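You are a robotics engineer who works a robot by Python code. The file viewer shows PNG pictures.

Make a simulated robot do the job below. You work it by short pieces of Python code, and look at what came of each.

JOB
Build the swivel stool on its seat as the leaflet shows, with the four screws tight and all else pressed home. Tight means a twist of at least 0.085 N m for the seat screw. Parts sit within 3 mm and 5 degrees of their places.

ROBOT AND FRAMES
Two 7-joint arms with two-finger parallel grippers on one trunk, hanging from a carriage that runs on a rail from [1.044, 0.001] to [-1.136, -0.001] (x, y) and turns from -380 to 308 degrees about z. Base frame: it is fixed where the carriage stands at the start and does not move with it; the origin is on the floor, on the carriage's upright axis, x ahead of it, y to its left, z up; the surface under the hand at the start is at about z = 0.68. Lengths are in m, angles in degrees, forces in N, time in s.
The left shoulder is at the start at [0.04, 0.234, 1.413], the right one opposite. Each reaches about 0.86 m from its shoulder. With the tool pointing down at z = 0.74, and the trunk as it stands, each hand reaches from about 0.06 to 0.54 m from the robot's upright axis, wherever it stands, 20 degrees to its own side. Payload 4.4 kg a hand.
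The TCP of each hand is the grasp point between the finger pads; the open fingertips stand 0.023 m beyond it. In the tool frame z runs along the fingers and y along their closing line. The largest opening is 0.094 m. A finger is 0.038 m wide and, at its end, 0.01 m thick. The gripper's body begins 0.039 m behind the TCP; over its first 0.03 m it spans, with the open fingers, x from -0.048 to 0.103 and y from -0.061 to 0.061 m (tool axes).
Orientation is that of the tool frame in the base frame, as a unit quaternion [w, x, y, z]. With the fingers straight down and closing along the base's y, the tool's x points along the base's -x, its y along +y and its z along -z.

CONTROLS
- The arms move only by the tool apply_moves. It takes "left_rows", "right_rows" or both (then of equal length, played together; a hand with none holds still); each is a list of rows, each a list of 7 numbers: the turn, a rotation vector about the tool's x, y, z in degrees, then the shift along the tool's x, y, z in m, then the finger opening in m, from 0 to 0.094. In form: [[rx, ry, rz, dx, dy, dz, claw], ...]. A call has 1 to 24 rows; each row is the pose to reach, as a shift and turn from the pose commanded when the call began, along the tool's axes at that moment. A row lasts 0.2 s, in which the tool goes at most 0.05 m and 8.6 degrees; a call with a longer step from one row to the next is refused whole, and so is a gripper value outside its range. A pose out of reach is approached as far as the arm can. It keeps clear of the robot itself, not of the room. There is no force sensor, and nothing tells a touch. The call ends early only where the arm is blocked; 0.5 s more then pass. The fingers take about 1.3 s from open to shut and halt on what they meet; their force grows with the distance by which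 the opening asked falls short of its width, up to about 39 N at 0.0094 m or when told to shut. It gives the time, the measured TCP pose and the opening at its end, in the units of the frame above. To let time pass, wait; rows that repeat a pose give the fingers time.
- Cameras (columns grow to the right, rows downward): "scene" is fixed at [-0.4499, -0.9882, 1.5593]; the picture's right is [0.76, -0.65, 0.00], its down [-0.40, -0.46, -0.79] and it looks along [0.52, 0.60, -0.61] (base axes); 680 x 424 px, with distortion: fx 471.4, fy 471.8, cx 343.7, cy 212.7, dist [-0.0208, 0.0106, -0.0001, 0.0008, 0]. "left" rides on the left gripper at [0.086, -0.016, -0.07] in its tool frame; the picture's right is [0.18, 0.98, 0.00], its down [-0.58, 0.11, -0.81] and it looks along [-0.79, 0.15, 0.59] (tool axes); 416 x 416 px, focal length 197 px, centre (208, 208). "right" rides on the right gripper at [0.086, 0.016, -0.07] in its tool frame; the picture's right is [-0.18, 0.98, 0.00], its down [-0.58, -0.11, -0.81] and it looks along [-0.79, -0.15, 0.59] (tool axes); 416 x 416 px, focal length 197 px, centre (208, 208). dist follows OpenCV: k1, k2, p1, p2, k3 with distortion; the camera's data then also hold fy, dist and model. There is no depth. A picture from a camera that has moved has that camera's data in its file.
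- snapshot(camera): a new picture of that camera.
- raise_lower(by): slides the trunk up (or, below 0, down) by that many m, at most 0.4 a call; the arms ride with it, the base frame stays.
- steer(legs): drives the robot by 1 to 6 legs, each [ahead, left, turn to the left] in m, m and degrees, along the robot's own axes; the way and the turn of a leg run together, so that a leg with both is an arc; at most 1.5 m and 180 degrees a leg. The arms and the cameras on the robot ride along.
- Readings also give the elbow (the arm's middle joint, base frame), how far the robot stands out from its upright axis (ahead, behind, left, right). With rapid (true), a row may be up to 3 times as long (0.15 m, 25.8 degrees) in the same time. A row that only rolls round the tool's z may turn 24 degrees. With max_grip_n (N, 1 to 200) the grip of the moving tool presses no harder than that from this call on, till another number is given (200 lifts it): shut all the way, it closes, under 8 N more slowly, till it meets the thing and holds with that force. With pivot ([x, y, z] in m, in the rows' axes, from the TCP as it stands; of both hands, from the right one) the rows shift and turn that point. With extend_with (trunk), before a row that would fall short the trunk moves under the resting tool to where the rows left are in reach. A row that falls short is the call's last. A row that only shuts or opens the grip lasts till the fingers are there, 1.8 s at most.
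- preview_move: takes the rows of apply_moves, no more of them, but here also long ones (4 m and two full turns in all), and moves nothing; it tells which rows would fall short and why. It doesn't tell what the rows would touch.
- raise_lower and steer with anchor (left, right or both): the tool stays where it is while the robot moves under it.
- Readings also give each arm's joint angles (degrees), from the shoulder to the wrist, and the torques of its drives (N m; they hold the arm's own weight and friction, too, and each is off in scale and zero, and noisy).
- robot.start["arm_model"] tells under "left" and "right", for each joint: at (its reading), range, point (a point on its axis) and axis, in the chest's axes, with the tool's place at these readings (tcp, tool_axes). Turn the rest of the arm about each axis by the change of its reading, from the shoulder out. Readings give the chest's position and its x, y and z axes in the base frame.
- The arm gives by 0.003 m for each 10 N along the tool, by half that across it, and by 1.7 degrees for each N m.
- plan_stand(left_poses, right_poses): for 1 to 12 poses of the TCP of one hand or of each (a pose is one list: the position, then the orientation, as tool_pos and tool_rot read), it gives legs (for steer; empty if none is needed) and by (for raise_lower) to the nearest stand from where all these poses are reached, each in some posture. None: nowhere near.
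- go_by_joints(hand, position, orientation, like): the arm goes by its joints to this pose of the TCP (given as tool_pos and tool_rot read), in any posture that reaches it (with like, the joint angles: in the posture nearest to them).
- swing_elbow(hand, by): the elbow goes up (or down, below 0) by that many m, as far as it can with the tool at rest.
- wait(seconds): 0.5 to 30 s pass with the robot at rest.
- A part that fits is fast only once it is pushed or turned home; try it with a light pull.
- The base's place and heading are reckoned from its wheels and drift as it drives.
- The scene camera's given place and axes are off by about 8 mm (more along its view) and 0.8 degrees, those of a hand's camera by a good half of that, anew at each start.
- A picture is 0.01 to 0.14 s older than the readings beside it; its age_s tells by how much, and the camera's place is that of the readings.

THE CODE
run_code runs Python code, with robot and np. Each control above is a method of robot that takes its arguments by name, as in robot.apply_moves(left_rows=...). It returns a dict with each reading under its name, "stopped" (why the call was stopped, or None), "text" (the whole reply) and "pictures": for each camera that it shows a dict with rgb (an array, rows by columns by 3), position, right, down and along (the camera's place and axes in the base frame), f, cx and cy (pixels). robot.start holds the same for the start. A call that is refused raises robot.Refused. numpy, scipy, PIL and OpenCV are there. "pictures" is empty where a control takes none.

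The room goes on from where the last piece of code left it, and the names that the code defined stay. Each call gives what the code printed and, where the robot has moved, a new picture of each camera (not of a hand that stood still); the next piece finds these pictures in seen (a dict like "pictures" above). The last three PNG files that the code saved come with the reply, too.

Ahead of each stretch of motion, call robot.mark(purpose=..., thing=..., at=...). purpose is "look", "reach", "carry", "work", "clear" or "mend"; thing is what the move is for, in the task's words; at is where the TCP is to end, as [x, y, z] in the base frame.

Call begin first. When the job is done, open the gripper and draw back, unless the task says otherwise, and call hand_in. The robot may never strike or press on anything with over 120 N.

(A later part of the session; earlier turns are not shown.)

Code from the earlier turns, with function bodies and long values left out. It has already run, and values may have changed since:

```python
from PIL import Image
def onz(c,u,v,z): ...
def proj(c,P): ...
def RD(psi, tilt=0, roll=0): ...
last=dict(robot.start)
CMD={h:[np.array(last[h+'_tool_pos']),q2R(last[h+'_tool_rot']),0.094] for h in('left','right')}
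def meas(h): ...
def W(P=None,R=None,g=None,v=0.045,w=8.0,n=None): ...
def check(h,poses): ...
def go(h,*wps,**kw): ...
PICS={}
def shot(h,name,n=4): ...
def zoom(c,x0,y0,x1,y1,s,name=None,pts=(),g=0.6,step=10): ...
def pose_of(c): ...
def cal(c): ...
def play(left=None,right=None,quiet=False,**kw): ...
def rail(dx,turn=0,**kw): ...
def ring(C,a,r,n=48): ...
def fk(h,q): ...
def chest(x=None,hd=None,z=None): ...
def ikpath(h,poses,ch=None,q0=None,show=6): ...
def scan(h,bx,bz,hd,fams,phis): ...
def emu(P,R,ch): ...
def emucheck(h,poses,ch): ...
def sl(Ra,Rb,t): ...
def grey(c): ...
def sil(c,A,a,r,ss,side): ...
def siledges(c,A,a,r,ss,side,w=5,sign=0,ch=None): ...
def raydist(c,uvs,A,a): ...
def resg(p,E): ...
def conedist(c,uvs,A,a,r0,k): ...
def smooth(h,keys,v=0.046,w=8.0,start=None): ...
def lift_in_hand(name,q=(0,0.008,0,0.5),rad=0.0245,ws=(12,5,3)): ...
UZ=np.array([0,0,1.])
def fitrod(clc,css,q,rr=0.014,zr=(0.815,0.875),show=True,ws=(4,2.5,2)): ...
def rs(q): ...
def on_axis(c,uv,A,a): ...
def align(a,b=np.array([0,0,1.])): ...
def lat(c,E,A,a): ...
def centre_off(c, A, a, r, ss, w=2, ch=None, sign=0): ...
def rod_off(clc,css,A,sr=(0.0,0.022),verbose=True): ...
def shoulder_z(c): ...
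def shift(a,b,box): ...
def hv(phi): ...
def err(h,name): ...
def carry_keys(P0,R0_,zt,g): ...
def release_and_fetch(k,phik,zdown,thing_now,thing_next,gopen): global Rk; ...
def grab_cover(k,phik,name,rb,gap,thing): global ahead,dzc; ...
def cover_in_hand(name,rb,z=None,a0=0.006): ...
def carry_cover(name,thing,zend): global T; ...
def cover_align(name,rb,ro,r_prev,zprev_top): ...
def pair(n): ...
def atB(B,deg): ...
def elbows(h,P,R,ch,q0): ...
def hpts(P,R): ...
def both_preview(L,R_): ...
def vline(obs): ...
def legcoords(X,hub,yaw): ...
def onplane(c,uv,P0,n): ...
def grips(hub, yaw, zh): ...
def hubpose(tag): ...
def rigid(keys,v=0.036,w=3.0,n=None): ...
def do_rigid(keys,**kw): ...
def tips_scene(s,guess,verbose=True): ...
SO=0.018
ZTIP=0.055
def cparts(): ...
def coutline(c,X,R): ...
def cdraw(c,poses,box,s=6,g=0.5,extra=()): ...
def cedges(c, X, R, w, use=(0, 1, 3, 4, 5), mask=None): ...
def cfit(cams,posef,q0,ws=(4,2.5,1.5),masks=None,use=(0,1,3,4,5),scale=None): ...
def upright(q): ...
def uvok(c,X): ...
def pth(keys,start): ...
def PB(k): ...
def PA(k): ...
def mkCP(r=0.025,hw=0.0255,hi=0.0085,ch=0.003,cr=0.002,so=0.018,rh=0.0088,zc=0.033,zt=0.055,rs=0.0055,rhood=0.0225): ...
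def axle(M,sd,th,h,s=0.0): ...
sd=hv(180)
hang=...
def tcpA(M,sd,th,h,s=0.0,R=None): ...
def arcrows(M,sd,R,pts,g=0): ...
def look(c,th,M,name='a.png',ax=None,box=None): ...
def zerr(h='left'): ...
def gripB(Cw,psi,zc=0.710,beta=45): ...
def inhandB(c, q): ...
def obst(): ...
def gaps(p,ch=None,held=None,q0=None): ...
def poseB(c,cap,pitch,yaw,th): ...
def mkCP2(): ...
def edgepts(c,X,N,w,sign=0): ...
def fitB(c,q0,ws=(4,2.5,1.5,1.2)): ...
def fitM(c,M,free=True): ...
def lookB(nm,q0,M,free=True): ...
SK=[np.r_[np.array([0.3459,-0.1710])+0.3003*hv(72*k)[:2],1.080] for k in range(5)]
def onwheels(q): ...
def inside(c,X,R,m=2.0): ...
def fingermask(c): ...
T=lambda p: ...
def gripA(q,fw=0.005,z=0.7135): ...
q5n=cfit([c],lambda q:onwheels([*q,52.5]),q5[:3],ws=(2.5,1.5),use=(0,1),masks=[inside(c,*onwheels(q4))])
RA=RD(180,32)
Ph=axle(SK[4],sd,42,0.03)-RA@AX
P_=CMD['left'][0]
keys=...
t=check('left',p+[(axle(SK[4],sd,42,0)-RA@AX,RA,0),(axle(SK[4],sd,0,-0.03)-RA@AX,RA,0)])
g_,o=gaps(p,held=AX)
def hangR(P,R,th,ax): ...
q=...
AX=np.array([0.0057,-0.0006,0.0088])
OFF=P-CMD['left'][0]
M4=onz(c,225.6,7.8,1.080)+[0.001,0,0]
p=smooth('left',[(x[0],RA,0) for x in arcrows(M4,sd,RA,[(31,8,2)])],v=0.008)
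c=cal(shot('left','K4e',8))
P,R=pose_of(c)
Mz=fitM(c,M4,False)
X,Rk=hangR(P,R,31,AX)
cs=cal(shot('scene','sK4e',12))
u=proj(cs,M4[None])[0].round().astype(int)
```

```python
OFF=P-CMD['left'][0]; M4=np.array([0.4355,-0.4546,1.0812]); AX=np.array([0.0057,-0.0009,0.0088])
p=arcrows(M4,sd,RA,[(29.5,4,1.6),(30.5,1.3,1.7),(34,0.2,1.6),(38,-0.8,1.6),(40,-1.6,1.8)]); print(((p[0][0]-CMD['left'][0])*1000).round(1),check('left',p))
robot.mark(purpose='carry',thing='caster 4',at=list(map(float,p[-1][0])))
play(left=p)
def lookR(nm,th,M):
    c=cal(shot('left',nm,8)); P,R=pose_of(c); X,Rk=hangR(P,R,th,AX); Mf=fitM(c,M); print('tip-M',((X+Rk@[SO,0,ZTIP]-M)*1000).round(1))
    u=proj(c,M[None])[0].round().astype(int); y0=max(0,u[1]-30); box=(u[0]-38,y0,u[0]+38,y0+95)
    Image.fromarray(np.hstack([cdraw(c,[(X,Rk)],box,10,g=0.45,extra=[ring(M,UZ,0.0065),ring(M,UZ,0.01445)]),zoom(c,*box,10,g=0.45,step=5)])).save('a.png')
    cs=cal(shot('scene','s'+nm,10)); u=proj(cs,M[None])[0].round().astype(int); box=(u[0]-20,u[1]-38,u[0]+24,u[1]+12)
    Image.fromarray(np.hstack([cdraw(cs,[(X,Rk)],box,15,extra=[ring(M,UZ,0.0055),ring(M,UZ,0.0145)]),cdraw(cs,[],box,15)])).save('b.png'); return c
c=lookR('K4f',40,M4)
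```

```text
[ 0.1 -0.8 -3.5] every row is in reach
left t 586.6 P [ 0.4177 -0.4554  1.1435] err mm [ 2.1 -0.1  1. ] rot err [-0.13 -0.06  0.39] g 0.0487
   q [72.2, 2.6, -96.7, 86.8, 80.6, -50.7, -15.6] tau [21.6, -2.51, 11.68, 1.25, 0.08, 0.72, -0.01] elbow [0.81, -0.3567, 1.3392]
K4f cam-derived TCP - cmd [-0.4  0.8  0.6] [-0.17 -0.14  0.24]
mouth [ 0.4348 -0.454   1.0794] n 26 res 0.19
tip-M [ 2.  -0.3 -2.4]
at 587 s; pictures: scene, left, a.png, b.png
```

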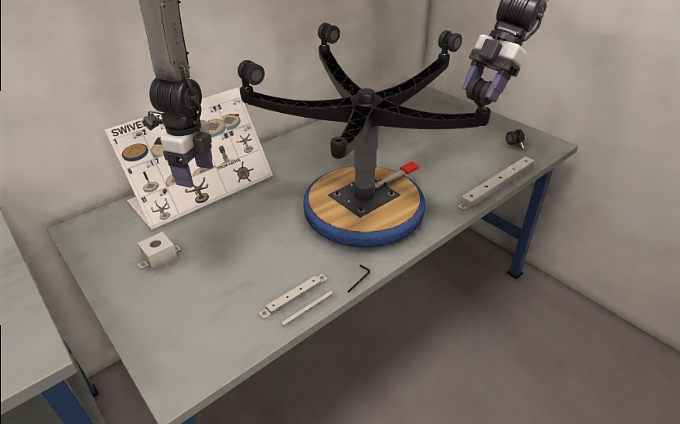

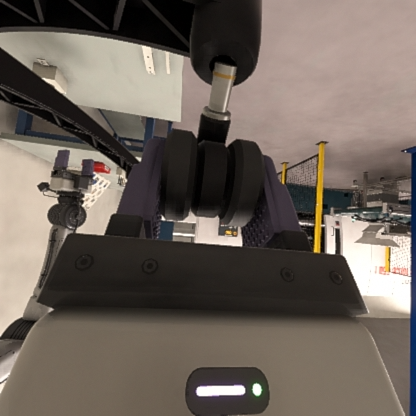

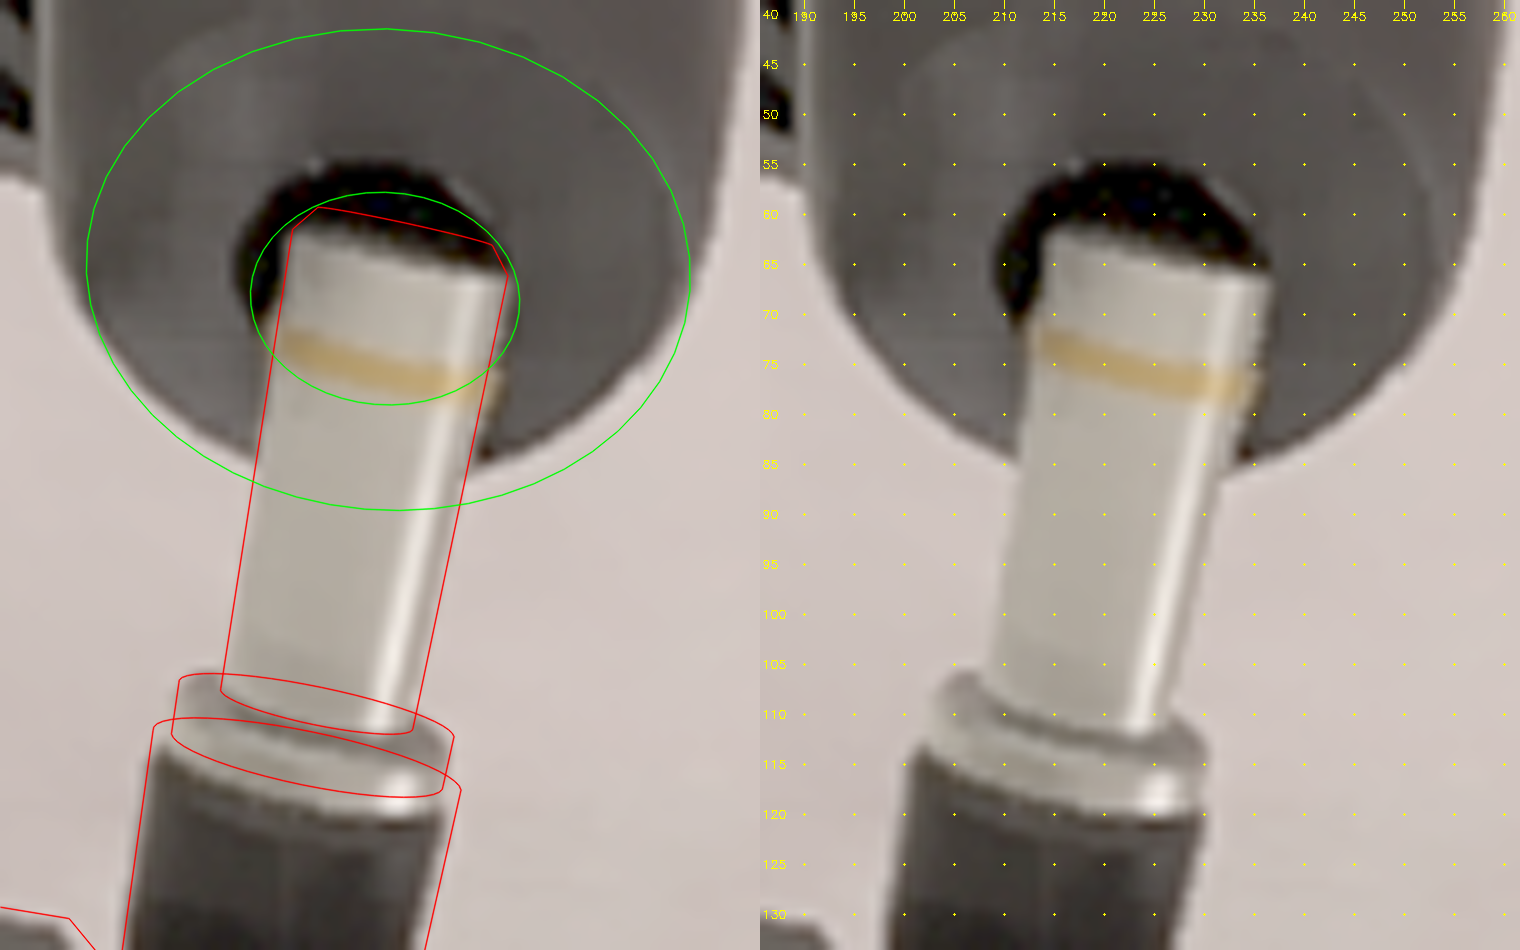

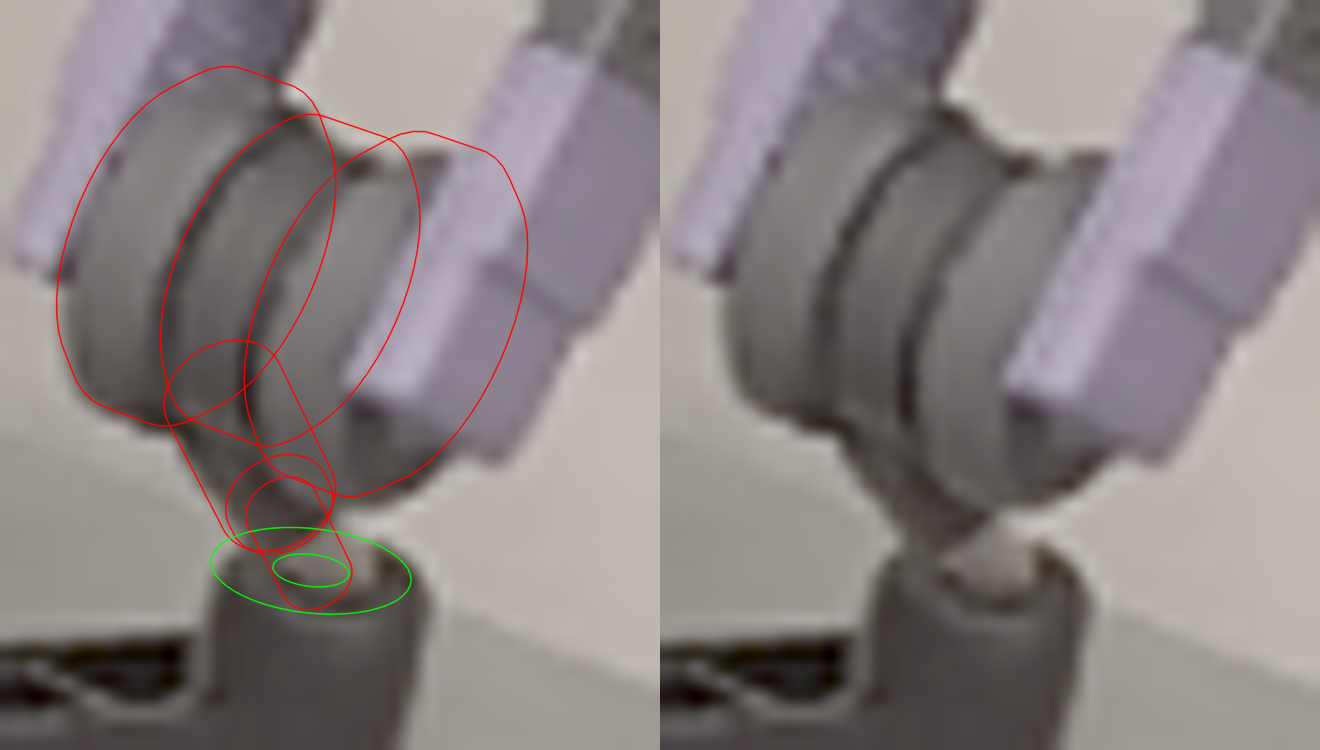

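```python
P,R=pose_of(c); OFF=P-CMD['left'][0]; e0=zerr(); M4=np.array([0.4360,-0.4538,1.0800]); print(OFF*1000)
p=arcrows(M4,sd,RA,[(39,-2.2,1.9),(34,-2.8,1.7),(27,-3.2,1.2),(20,-3.8,0.8),(13,-4.7,0.5),(8,-6.2,0.2),(4,-8.0,0)])
print(((p[0][0]-CMD['left'][0])*1000).round(1),check('left',p)); robot.mark(purpose='work',thing='caster 4',at=list(map(float,tcpA(M4,sd,0,-0.021,0,RA))))
play(left=p); e=zerr(); print(e0,e)
if e[2]-e0[2]<2.2:
    play(left=arcrows(M4,sd,RA,[(1.5,-11,0),(0.5,-15,0),(0,-19,0),(0,-21.5,0)])); c=lookR('K4g',0,M4)
else: c=lookR('K4g',4,M4)
```

```text
[ 0.15473656 -0.42598884  0.46352035]
[ 1.3  1.  -0.6] every row is in reach
left t 588.4 P [ 0.4516 -0.4528  1.1391] err mm [1.8 1.5 1. ] rot err [-0.22 -0.06  0.06] g 0.0487
   q [72.2, 7.6, -97.6, 90.9, 80.5, -49.7, -16.6] tau [21.85, -2.1, 11.65, 0.89, 0.26, 0.66, -0.09] elbow [0.8408, -0.3498, 1.3394]
[ 2.05600223 -0.1045573   0.98890971] [1.80577434 1.47401116 0.958518  ]
left t 589.4 P [ 0.4569 -0.4543  1.1245] err mm [ 3.2 -0.   1. ] rot err [-0.16 -0.06  0.28] g 0.0487
   q [71.0, 7.9, -98.0, 89.9, 80.3, -49.1, -18.0] tau [20.28, -4.66, 10.27, 2.11, 0.31, 1.06, 0.05] elbow [0.844, -0.3487, 1.332]
K4g cam-derived TCP - cmd [2.5 0.6 3.2] [-0.15 -0.15  0.17]
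mouth [ 0.4306 -0.4542  1.0836] n 14 res 0.21
tip-M [  1.6  -0.3 -20.8]
at 589 s; pictures: scene, left, a.png, b.png
```

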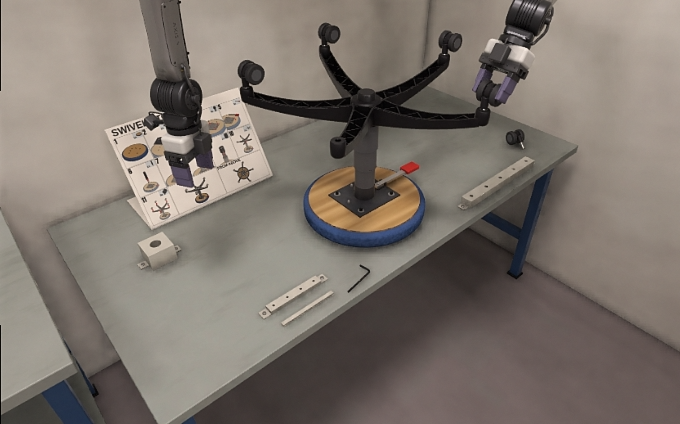

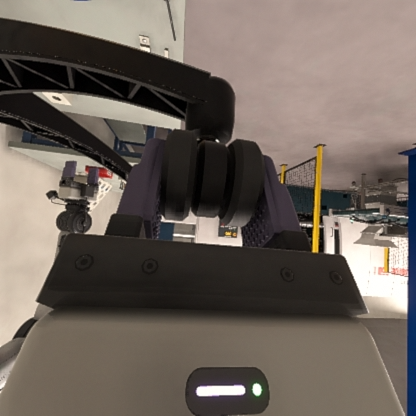

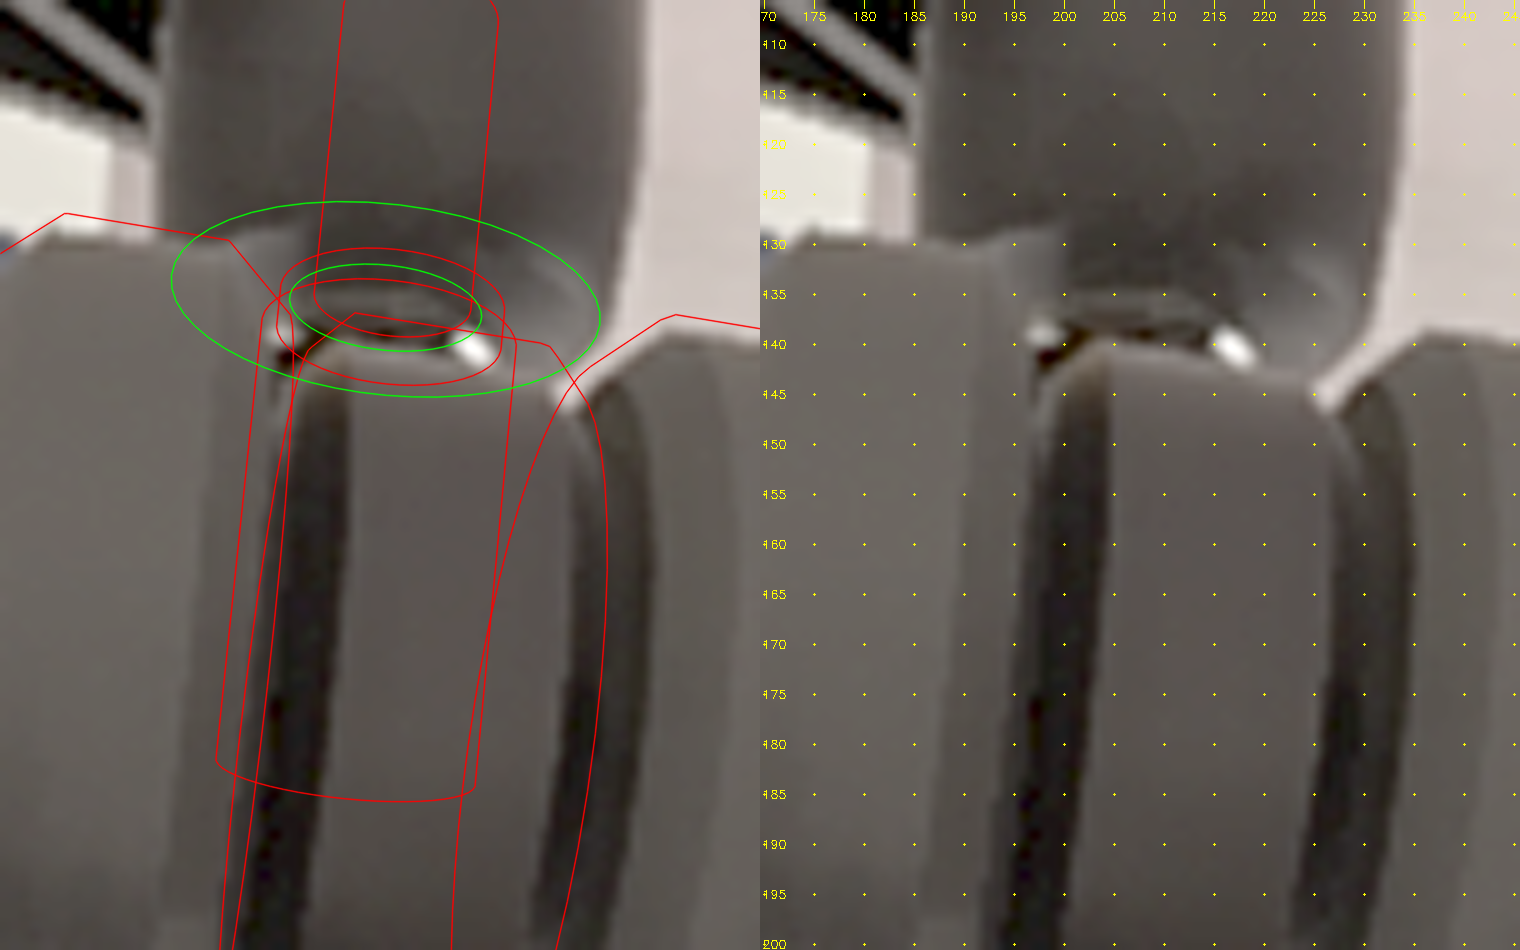

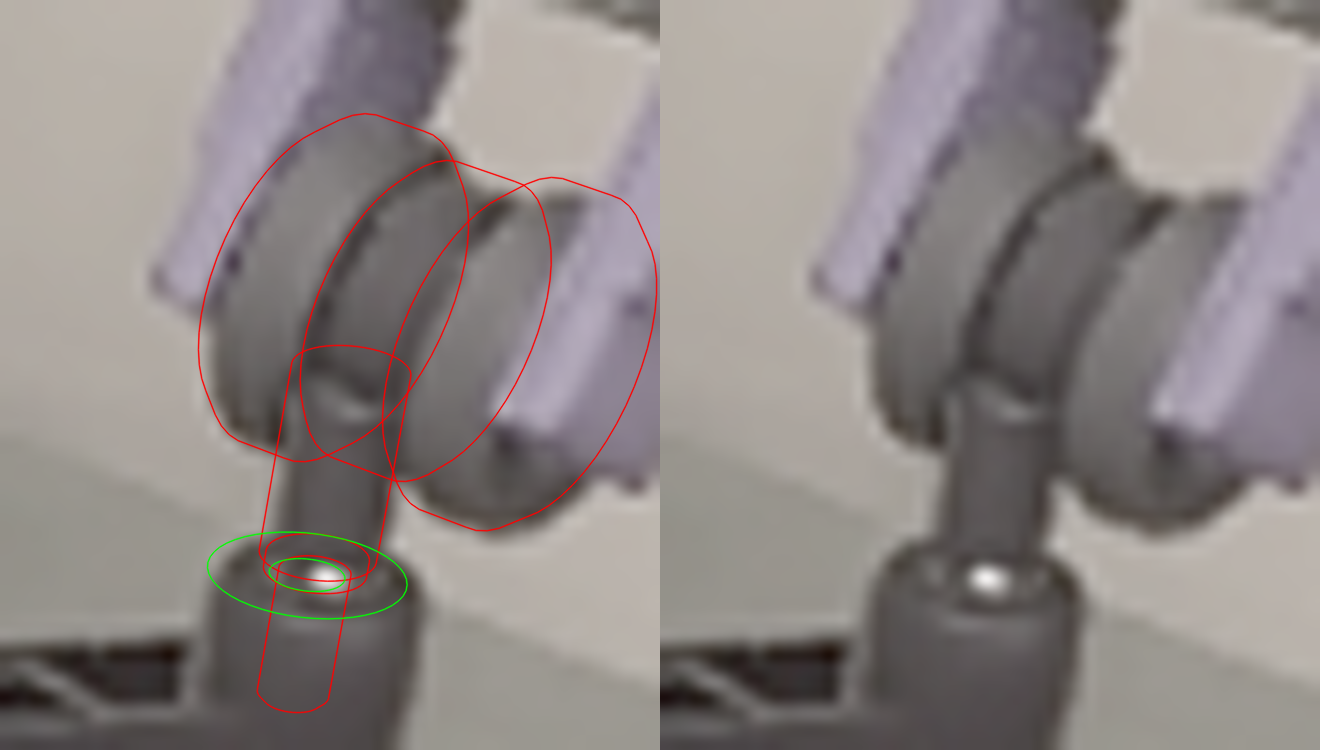

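```python
P0=CMD['left'][0]+[0.0015,0,0]
robot.mark(purpose='work',thing='caster 4',at=list(map(float,P0-UZ*0.001)))
play(left=[(P0+[0,0,-0.0035],RA,0),(P0+[0,0,-0.0065],RA,0),(P0+[0,0,-0.008],RA,0)])
shot('left','K4h',6); zp=meas('left')[0][2]
shot('scene','sK4h',6); print([np.round(shift(PICS['sK4e'],PICS['sK4h'],b),2) for b in[(235,55,270,100),(330,130,350,160),(315,20,345,60),(435,28,465,70)]])
Pp=np.array([P0[0],P0[1],zp+0.003])
play(left=[((CMD['left'][0]+Pp)/2,RA,0),(Pp,RA,0)])
shot('left','K4i',6); print('boss',shift(PICS['K4h'],PICS['K4i'],(180,68,240,110)),shift(PICS['K4g'],PICS['K4h'],(180,68,240,110)))
Image.fromarray(np.hstack([zoom(cal(PICS[k]),185,115,240,155,10,g=0.4,step=5) for k in('K4g','K4h','K4i')])).save('a.png')
```

```text
left t 590.2 P [ 0.4572 -0.4548  1.124 ] err mm [ 2.  -0.5  8.5] rot err [-0.11  0.16  0.03] g 0.0487
   q [70.8, 8.2, -97.8, 89.9, 80.4, -48.9, -18.4] tau [13.38, -2.21, 4.87, -0.65, -0.55, -0.09, -0.15] elbow [0.8474, -0.3465, 1.3305]
K4h cam-derived TCP - cmd [ 1.8 -0.5  9.3] [-0.12  0.18  0.23]
[array([ 0.06, -0.17], dtype=float32), array([-0.29,  0.24], dtype=float32), array([ 0.39, -0.1 ], dtype=float32), array([0.4 , 0.21], dtype=float32)]
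left t 591.1 P [ 0.4569 -0.4541  1.1248] err mm [ 1.7  0.2 -2.2] rot err [-0.22 -0.2   0.06] g 0.0487
   q [71.0, 8.1, -97.8, 90.1, 80.2, -49.4, -18.0] tau [23.24, -4.7, 13.87, 2.24, 0.29, 1.36, -0.01] elbow [0.845, -0.3497, 1.3299]
K4i cam-derived TCP - cmd [ 0.4 -1.1 -1.1] [-0.18 -0.38  0.18]
boss [-0.14768262  0.40976116] [ 0.10824881 -0.29381803]
at 591 s; pictures: scene, a.png
```

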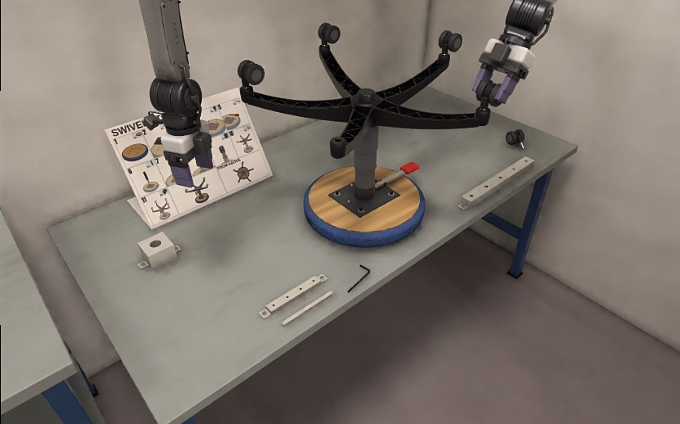

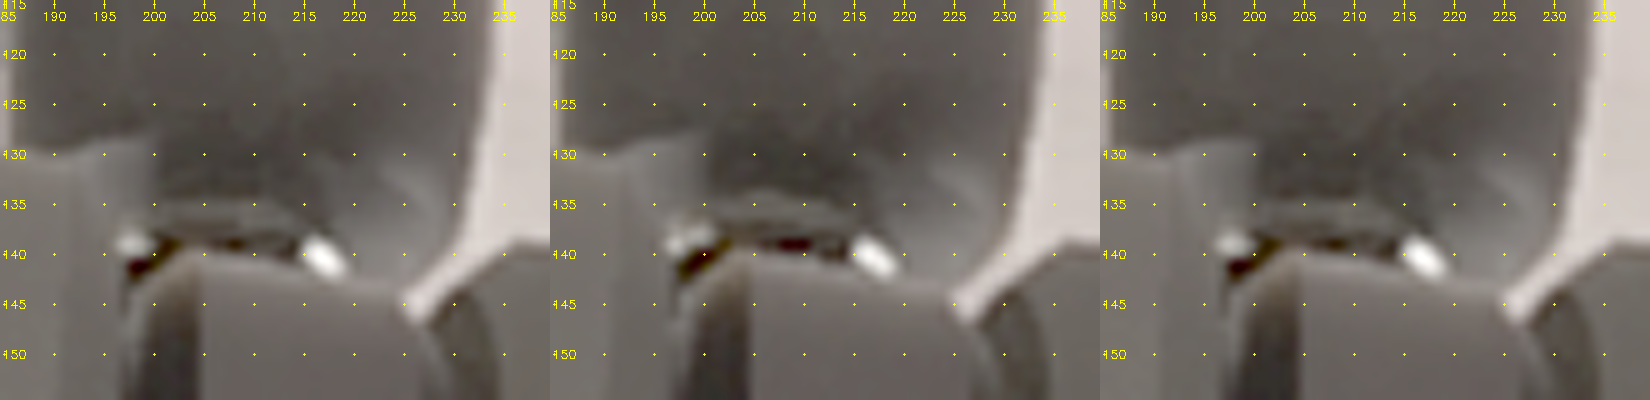

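```python
DONE=[0,1,2,4]
Pn=np.array([Pp[0],Pp[1],1.1242]); Pg,Rg=gripA([*q5n,0],0.002,0.7145)
keys=[(Pn-RA[:,2]*0.055+UZ*0.012,RA,0.066),(np.array([0.60,-0.455,1.19]),RD(190,26),0.066),(np.array([0.82,-0.40,1.10]),RD(212,15),0.066),(np.array([0.98,-0.285,0.92]),RD(240,4),0.066),(Pg+UZ*0.065,Rg,0.066)]
p2=smooth('left',keys,start=(Pn,RA,0.066)); t=check('left',p2+[(Pg,Rg,0.066)]); print(len(p2),t); g_,o=gaps(p2); print(g_); o=ikpath('left',p2+[(Pg,Rg,0.066)],show=7)
if t.startswith('every') and g_.min()>12:
    robot.mark(purpose='clear',thing='caster 4',at=list(map(float,keys[0][0])))
    play(left=[(Pn,RA,0.066)],quiet=True); print(last['left_gripper_width'])
    if last['left_gripper_width']>0.06:
        robot.mark(purpose='reach',thing='caster 5',at=list(map(float,Pg)))
        if play(left=p2):
            c=cal(shot('left','K5a',6))
            q5m=cfit([c],lambda q:onwheels([*q,52.5]),q5n,ws=(4,2.5,1.5),use=(0,1))
            Image.fromarray(cdraw(c,[onwheels([*q5m,52.5])],(130,20,300,190),5)).save('a.png')
```

```text
19 every row is in reach
[ 24  50  68  97 129 163 179 178 181 183 189 198 207 221 240 256 274 286 288]
0 P [ 0.469 -0.454  1.167] q [ 74.  10. -96.  94.  83. -52. -17.] err 0.000 elbow [ 0.86 -0.35  1.35] wrist [ 0.56 -0.45  1.3 ]
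3 P [ 0.597 -0.455  1.19 ] q [ 79.  27. -96. 107.  82. -56. -10.] err 0.000 elbow [ 0.96 -0.31  1.39] wrist [ 0.67 -0.44  1.34]
6 P [ 0.724 -0.434  1.156] q [  78.   43. -100.  113.   77.  -57.   -6.] err 0.000 elbow [ 1.04 -0.25  1.39] wrist [ 0.78 -0.42  1.31]
10 P [ 0.867 -0.375  1.064] q [  70.   59. -106.  112.   67.  -52.    0.] err 0.000 elbow [ 1.1  -0.15  1.37] wrist [ 0.89 -0.35  1.22]
13 P [ 0.947 -0.313  0.974] q [  61.   64. -110.  105.   59.  -44.    8.] err 0.000 elbow [ 1.11 -0.11  1.35] wrist [ 0.96 -0.3   1.14]
16 P [ 1.005 -0.264  0.863] q [  49.   59. -112.   86.   59.  -32.   15.] err 0.000 elbow [ 1.09 -0.11  1.3 ] wrist [ 1.01 -0.26  1.03]
19 P [ 1.03  -0.242  0.714] q [  31.   37. -106.   39.   98.  -21.  -23.] err 0.000 elbow [ 0.99 -0.12  1.18] wrist [ 1.03 -0.24  0.88]
0.0658
left t 596.2 P [ 1.0294 -0.2424  0.7797] err mm [-0.7 -0.1  0.2] rot err [-0.32  0.05 -0.15] g 0.0658
   q [39.7, 49.3, -111.8, 64.6, 72.3, -23.0, 7.3] tau [12.61, 9.64, 5.4, -0.65, 0.07, 0.1, -0.02] elbow [1.0559, -0.1219, 1.2444]
K5a cam-derived TCP - cmd [-1.1 -0.6 -0. ] [-0.18 -0.01  0.01]
fit [1030.8  -240.86 -107.95] n 85 median px 0.22
at 596 s; pictures: scene, left, a.png
```

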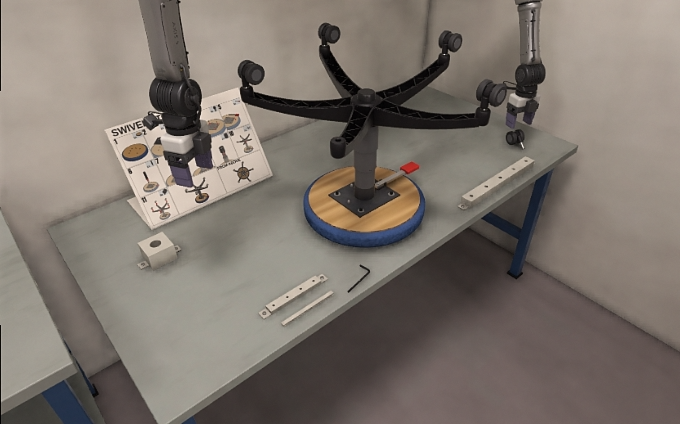

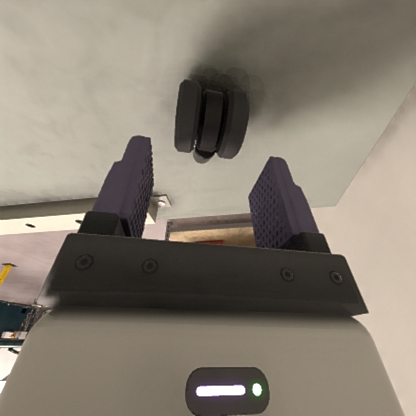

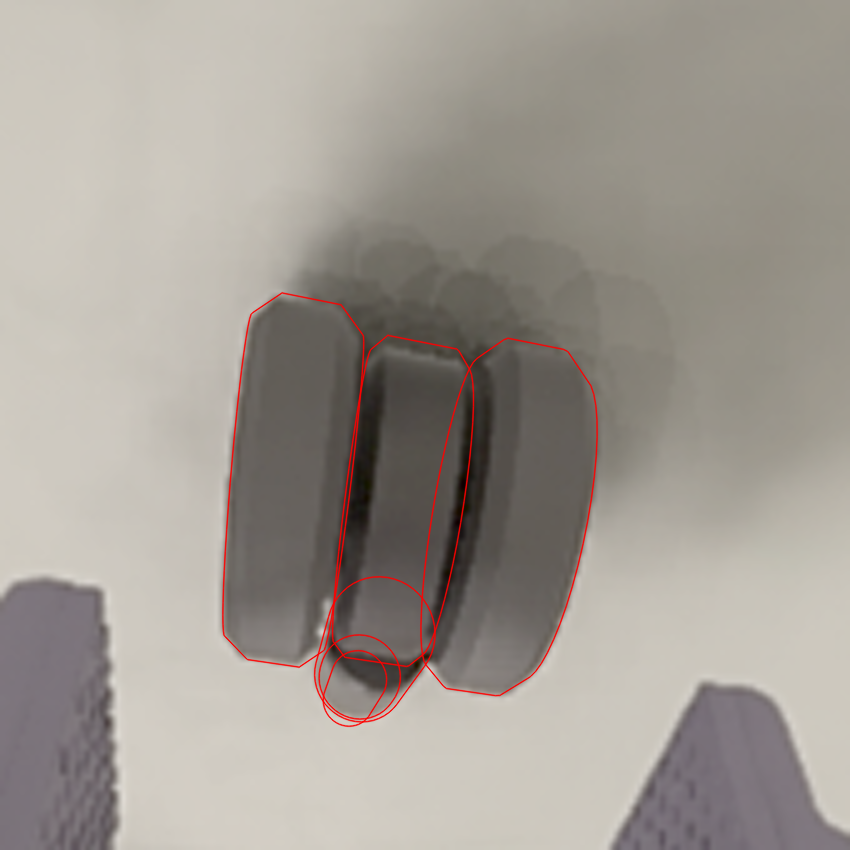

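```python
OFF=pose_of(c)[0]-CMD['left'][0]; Pg,Rg=gripA([*q5m,0],0.002,0.7135); Pg=Pg-OFF-[0.0005,0,0]
p=smooth('left',[(Pg+UZ*0.03,Rg,0.063),(Pg,Rg,0.062)],v=0.018); t=check('left',p); print(len(p),t)
if t.startswith('every'):
    play(left=p); c=cal(shot('left','K5b',6)); P,R=pose_of(c)
    qq=cfit([c],lambda q:onwheels([*q,52.5]),q5m,ws=(3,1.5),use=(0,1),masks=[(lambda u,f=fingermask(c):f(u) or u[1]>232)]); at=(onwheels([*qq,52.5])[0]-P)@R*1000; print('in tool',at,P)
    if abs(at[1])<3.5 and abs(at[0])<8:
        go('left',W(g=0.0,n=1)); shot('left','K5c',4)
        AX=np.array([at[0],-0.6,at[2]-0.7])/1000; BX=0.25; d=np.array([last['chest position'][0]-BX,0,0])
        Ph=axle(SK[3],sd,38,0.03)-RA@AX; P_=CMD['left'][0]
        keys=[(P_+UZ*0.07,CMD['left'][1],0),(np.array([0.97,-0.29,0.94]),RD(233,8),0),(np.array([0.80,-0.35,1.13]),RD(208,19),0),(np.array([0.58,-0.345,1.21]),RD(189,28),0),(Ph+d,RA,0)]
        p=smooth('left',[keys[0]],v=0.024)+smooth('left',keys[1:],v=0.046,start=keys[0])
        t=check('left',p+[(axle(SK[3],sd,42,0)-RA@AX+d,RA,0),(axle(SK[3],sd,0,-0.03)-RA@AX+d,RA,0)]); print(len(p),t); g_,o=gaps(p,held=AX); print(g_); o=ikpath('left',p,show=5)
        gd=[int(gaps([(Ph+d*(1-s),RA,0)],chest(x=last['chest position'][0]-d[0]*s),AX,o[-1][0])[0][0]) for s in np.linspace(0,1,11)]; print('drive',gd)
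```

```text
4 every row is in reach
left t 597.4 P [ 1.0314 -0.242   0.7154] err mm [ 1.1 -0.5  1. ] rot err [-0.16  0.03  0.39] g 0.0624
   q [29.6, 37.3, -102.3, 39.8, 95.5, -21.6, -22.0] tau [12.62, 9.81, 3.79, -1.42, 0.05, 0.19, -0.06] elbow [0.9917, -0.1198, 1.1795]
K5b cam-derived TCP - cmd [-0.2  0.7  1. ] [-0.1   0.14  0.37]
fit [1032.01 -239.9  -108.07] n 61 median px 0.15
in tool [ 2.9206463  -0.20131787  9.84273354] [ 1.03132124 -0.24271248  0.71435212]
left t 598.6 P [ 1.0317 -0.242   0.7153] err mm [ 1.4 -0.5  0.9] rot err [-0.16  0.03  0.3 ] g 0.0484
   q [29.5, 37.3, -102.2, 39.7, 95.5, -21.6, -22.1] tau [11.83, 9.78, 4.12, -2.04, 0.11, 0.01, -0.07] elbow [0.9914, -0.1222, 1.1803]
K5c cam-derived TCP - cmd [0.1 0.7 0.7] [-0.13  0.09  0.32]
23 every row is in reach
[267 281 289 287 276 258 237 215 197 179 161 148 127 110  97  95 105 113  83  62  44  47  56]
0 P [ 1.03  -0.242  0.738] q [  34.   42. -109.   50.   87.  -21.   -9.] err 0.000 elbow [ 1.02 -0.12  1.2 ] wrist [ 1.03 -0.24  0.9 ]
6 P [ 0.968 -0.291  0.944] q [  59.   64. -114.  101.   56.  -36.    8.] err 0.000 elbow [ 1.11 -0.1   1.35] wrist [ 0.98 -0.27  1.1 ]
11 P [ 0.83  -0.348  1.109] q [  76.   62. -109.  123.   66.  -51.    0.] err 0.000 elbow [ 1.11 -0.14  1.4 ] wrist [ 0.87 -0.32  1.26]
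16 P [ 0.629 -0.346  1.204] q [  81.   37. -101.  130.   70.  -57.   10.] err 0.000 elbow [ 1.02 -0.28  1.4 ] wrist [ 0.7  -0.33  1.35]
22 P [ 0.366 -0.348  1.174] q [  74.   -3. -100.  102.   68.  -53.    9.] err 0.000 elbow [ 0.78 -0.36  1.35] wrist [ 0.45 -0.35  1.31]
drive [56, 66, 68, 76, 82, 70, 60, 43, 26, 17, 19]
at 599 s; pictures: scene, left
```

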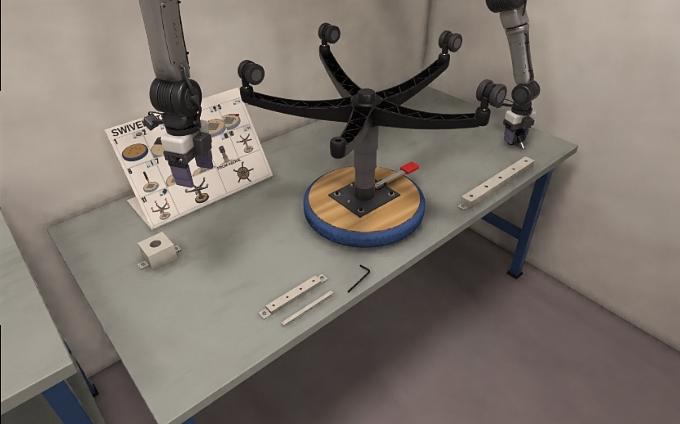

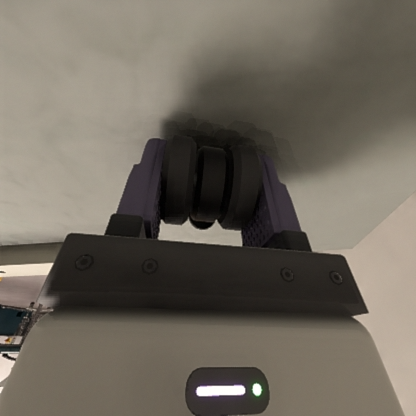

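```python
Ph=axle(SK[3],sd,38,0.023)-RA@AX; keys[-1]=(Ph+d,RA,0)
p=smooth('left',[keys[0]],v=0.024)+smooth('left',keys[1:],v=0.046,start=keys[0]); t=check('left',p); print(t)
if t.startswith('every'):
    robot.mark(purpose='carry',thing='caster 5',at=list(map(float,Ph)))
    if play(left=p):
        rail(-d[0]); CMD['left'][2]=0.0
        c=cal(shot('left','K5d',8)); P,R=pose_of(c)
        Image.fromarray(cdraw(c,[hangR(P,R,38,AX)],(150,0,290,235),4,g=0.45,extra=[ring(SK[3],UZ,0.0065),ring(SK[3],UZ,0.01445)])).save('a.png')
        cs=cal(shot('scene','sK5d',10)); u=proj(cs,SK[3][None])[0].round().astype(int); box=(u[0]-30,u[1]-55,u[0]+24,u[1]+14)
        Image.fromarray(np.hstack([cdraw(cs,[hangR(P,R,38,AX)],box,13,extra=[ring(SK[3],UZ,0.0055),ring(SK[3],UZ,0.0145)]),cdraw(cs,[],box,13)])).save('b.png')
```

```text
every row is in reach
left t 603.7 P [ 0.3656 -0.3458  1.1683] err mm [0.1 2.3 1.6] rot err [-0.38 -0.2   0.35] g 0.0484
   q [74.3, -3.0, -100.8, 102.0, 66.4, -52.6, 10.9] tau [18.41, -3.49, 12.06, 1.41, -0.1, 0.74, 0.01] elbow [0.7756, -0.3641, 1.351]
t: 605.9
left_tool_pos: [0.0854, -0.3462, 1.1679]
left_tool_rot: [0.0, 0.961, 0.0, -0.278]
left_gripper_width: 0.0484
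left_joint angles: [74.0, -2.7, -100.7, 102.0, 66.6, -52.2, 10.5]
left_joint torques: [18.9, -3.71, 12.03, 1.28, -0.08, 0.6, 0.06]
left_elbow: [0.4952, -0.3618, 1.3488]
right_tool_pos: [-0.3979, -0.1223, 1.0084]
right_tool_rot: [0.0, 0.503, 0.864, -0.001]
right_gripper_width: 0.0659
right_joint angles: [21.3, 100.9, -110.0, 96.6, -22.9, 3.8, 88.4]
right_joint torques: [-0.72, 18.8, -0.25, -1.79, 0.04, -0.11, -0.08]
right_elbow: [-0.3479, -0.1059, 1.4914]
trunk travel left (down, up): [-0.594, 0.176]
robot x, y, heading: [0.2457, -0.0005, -81.2]
stands out: [0.469, 0.094, 0.294, 0.714]
chest position: [0.2516, 0.0003, 1.4566]
chest axes: [[0.1545, -0.988, -0.0002], [0.988, 0.1545, 0.0], [0.0, -0.0002, 1.0]]
K5d cam-derived TCP - cmd [-0.4  0.6 -1.3] [ 0.04 -0.16  0.11]
at 606 s; pictures: scene, right, left, a.png, b.png
```

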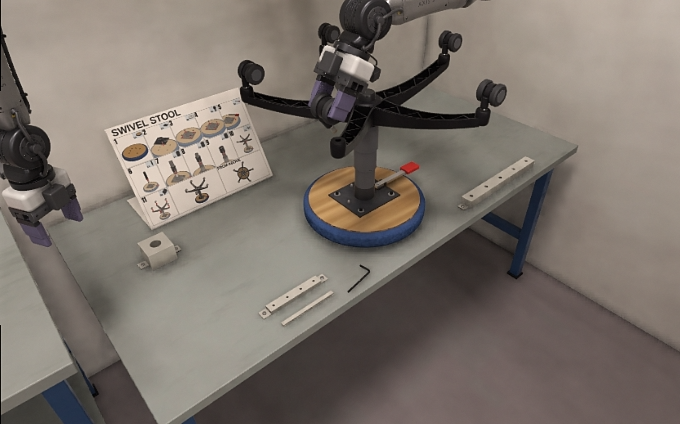

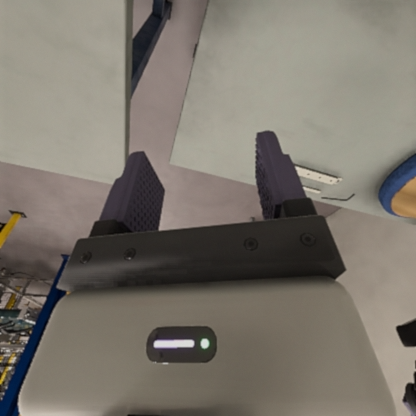

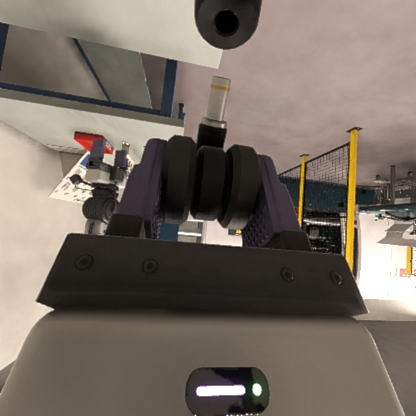

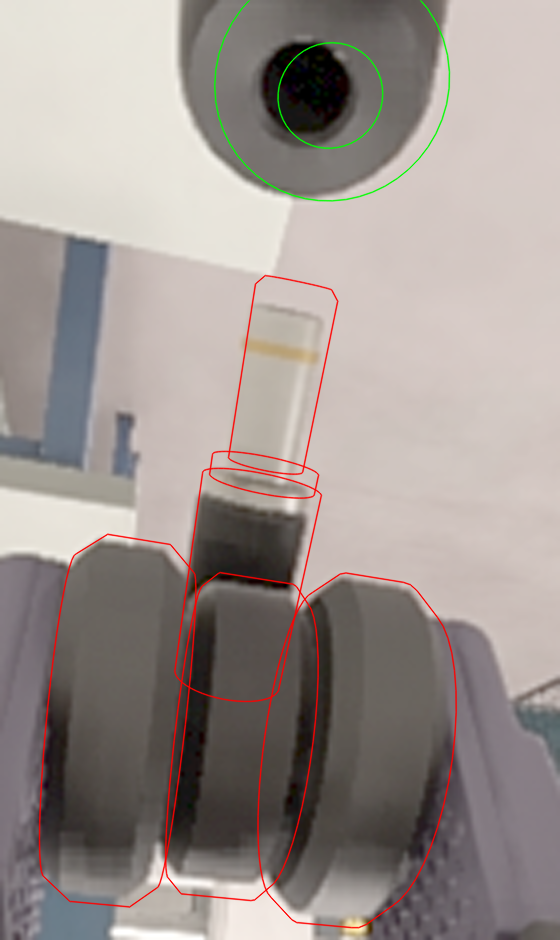

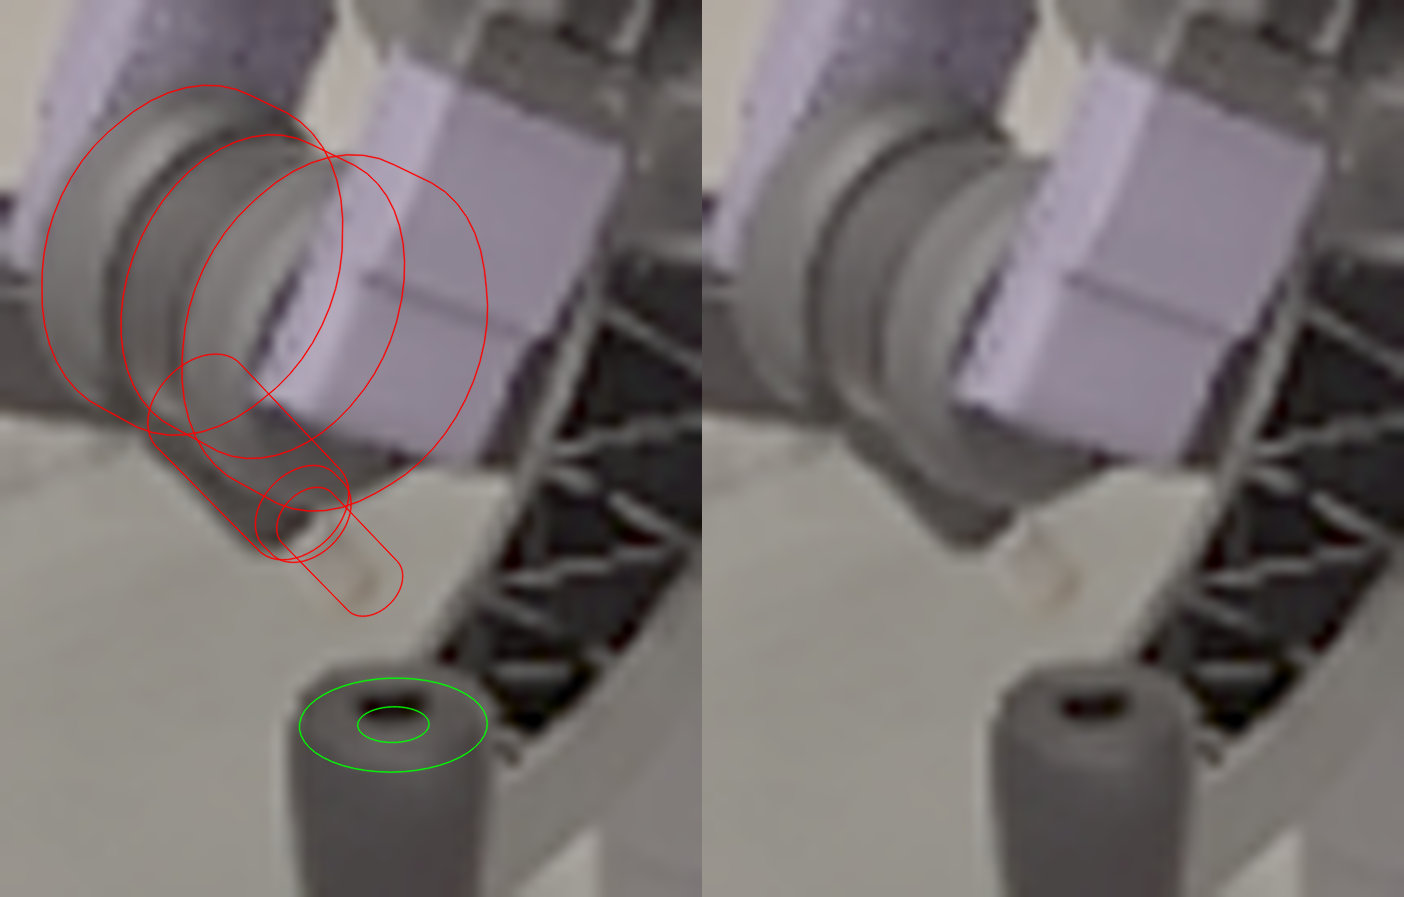

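```python
def wheelsR(c,q0):
    P,R=pose_of(c); return cfit([c],lambda q:hangR(P,R,35,np.array(q)/1000),q0,ws=(3,1.5,1.2),use=(0,1),masks=[lambda u:150<u[1]<208 and(u[0]<172 or u[0]>248)])
def ringv(c,box):
    x0,y0,x1,y1=box; im=c['rgb'][y0:y1,x0:x1].astype(float); w=np.clip(im[...,0]-im[...,2]-np.median(im[...,0]-im[...,2])-12,0,None); yy,xx=np.mgrid[y0:y1,x0:x1]; return np.array([(w*xx).sum(),(w*yy).sum()])/w.sum()
for nm,box in[('K4e',(208,74,232,90)),('K4f',(210,68,238,84)),('K5d',(208,80,234,96))]:
    cc_=cal(PICS[nm]); P,R=pose_of(cc_); a=wheelsR(cc_,[4,-0.5,9]); u=ringv(cc_,box); out=[]
    for th in(26,30,34,38,42):
        X,Rk=hangR(P,R,th,a/1000); out.append((th,proj(cc_,(X+Rk@[SO-0.004,0,ZTIP-0.0045])[None])[0].round(1)))
    print(nm,'ring',u.round(1),out)
c=cal(PICS['K5d']); P,R=pose_of(c); M3=fitM(c,onz(c,226.8,22.8,1.080)); M3z=fitM(c,onz(c,226.8,22.8,1.080),False)
X,Rk=hangR(P,R,34,a/1000); print(X+Rk@[SO,0,ZTIP])
u=proj(cs,SK[3][None])[0].round().astype(int); box=(u[0]-18,u[1]-28,u[0]+14,u[1]+10)
Image.fromarray(np.hstack([cdraw(cs,[(X,Rk)],box,22,extra=[ring(M3,UZ,0.0055),ring(M3,UZ,0.0145),ring(M3-UZ*0.012,UZ,0.0165)]),cdraw(cs,[],box,22)])).save('b.png')
Image.fromarray(np.hstack([cdraw(c,[(X,Rk)],(185,0,270,150),6,g=0.45,extra=[ring(M3,UZ,0.0065),ring(M3,UZ,0.01445)]),zoom(c,185,0,270,150,6,g=0.45)])).save('a.png')
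```

```text
fit [ 6.2  -1.2   7.48] n 51 median px 0.2
K4e ring [220.6  81.5] [(26, array([219.4,  82.9])), (30, array([220.8,  79.5])), (34, array([222.1,  76.5])), (38, array([223.5,  73.8])), (42, array([224.9,  71.5]))]
fit [ 7.06 -1.61  6.05] n 61 median px 0.25
K4f ring [225.2  76. ] [(26, array([219.6,  82.2])), (30, array([221. ,  78.7])), (34, array([222.4,  75.6])), (38, array([223.8,  72.8])), (42, array([225.2,  70.4]))]
fit [ 3.61 -1.07  6.93] n 49 median px 0.22
K5d ring [219.7  87.3] [(26, array([218.8,  89.4])), (30, array([220.1,  86.4])), (34, array([221.5,  83.7])), (38, array([222.8,  81.3])), (42, array([224.1,  79.4]))]
mouth [ 0.1028 -0.3442  1.0803] n 31 res 0.15
mouth [ 0.1026 -0.3443  1.08  ] n 31 res 0.17
[ 0.09917904 -0.34556628  1.10371241]
at 606 s; pictures: b.png, a.png
```

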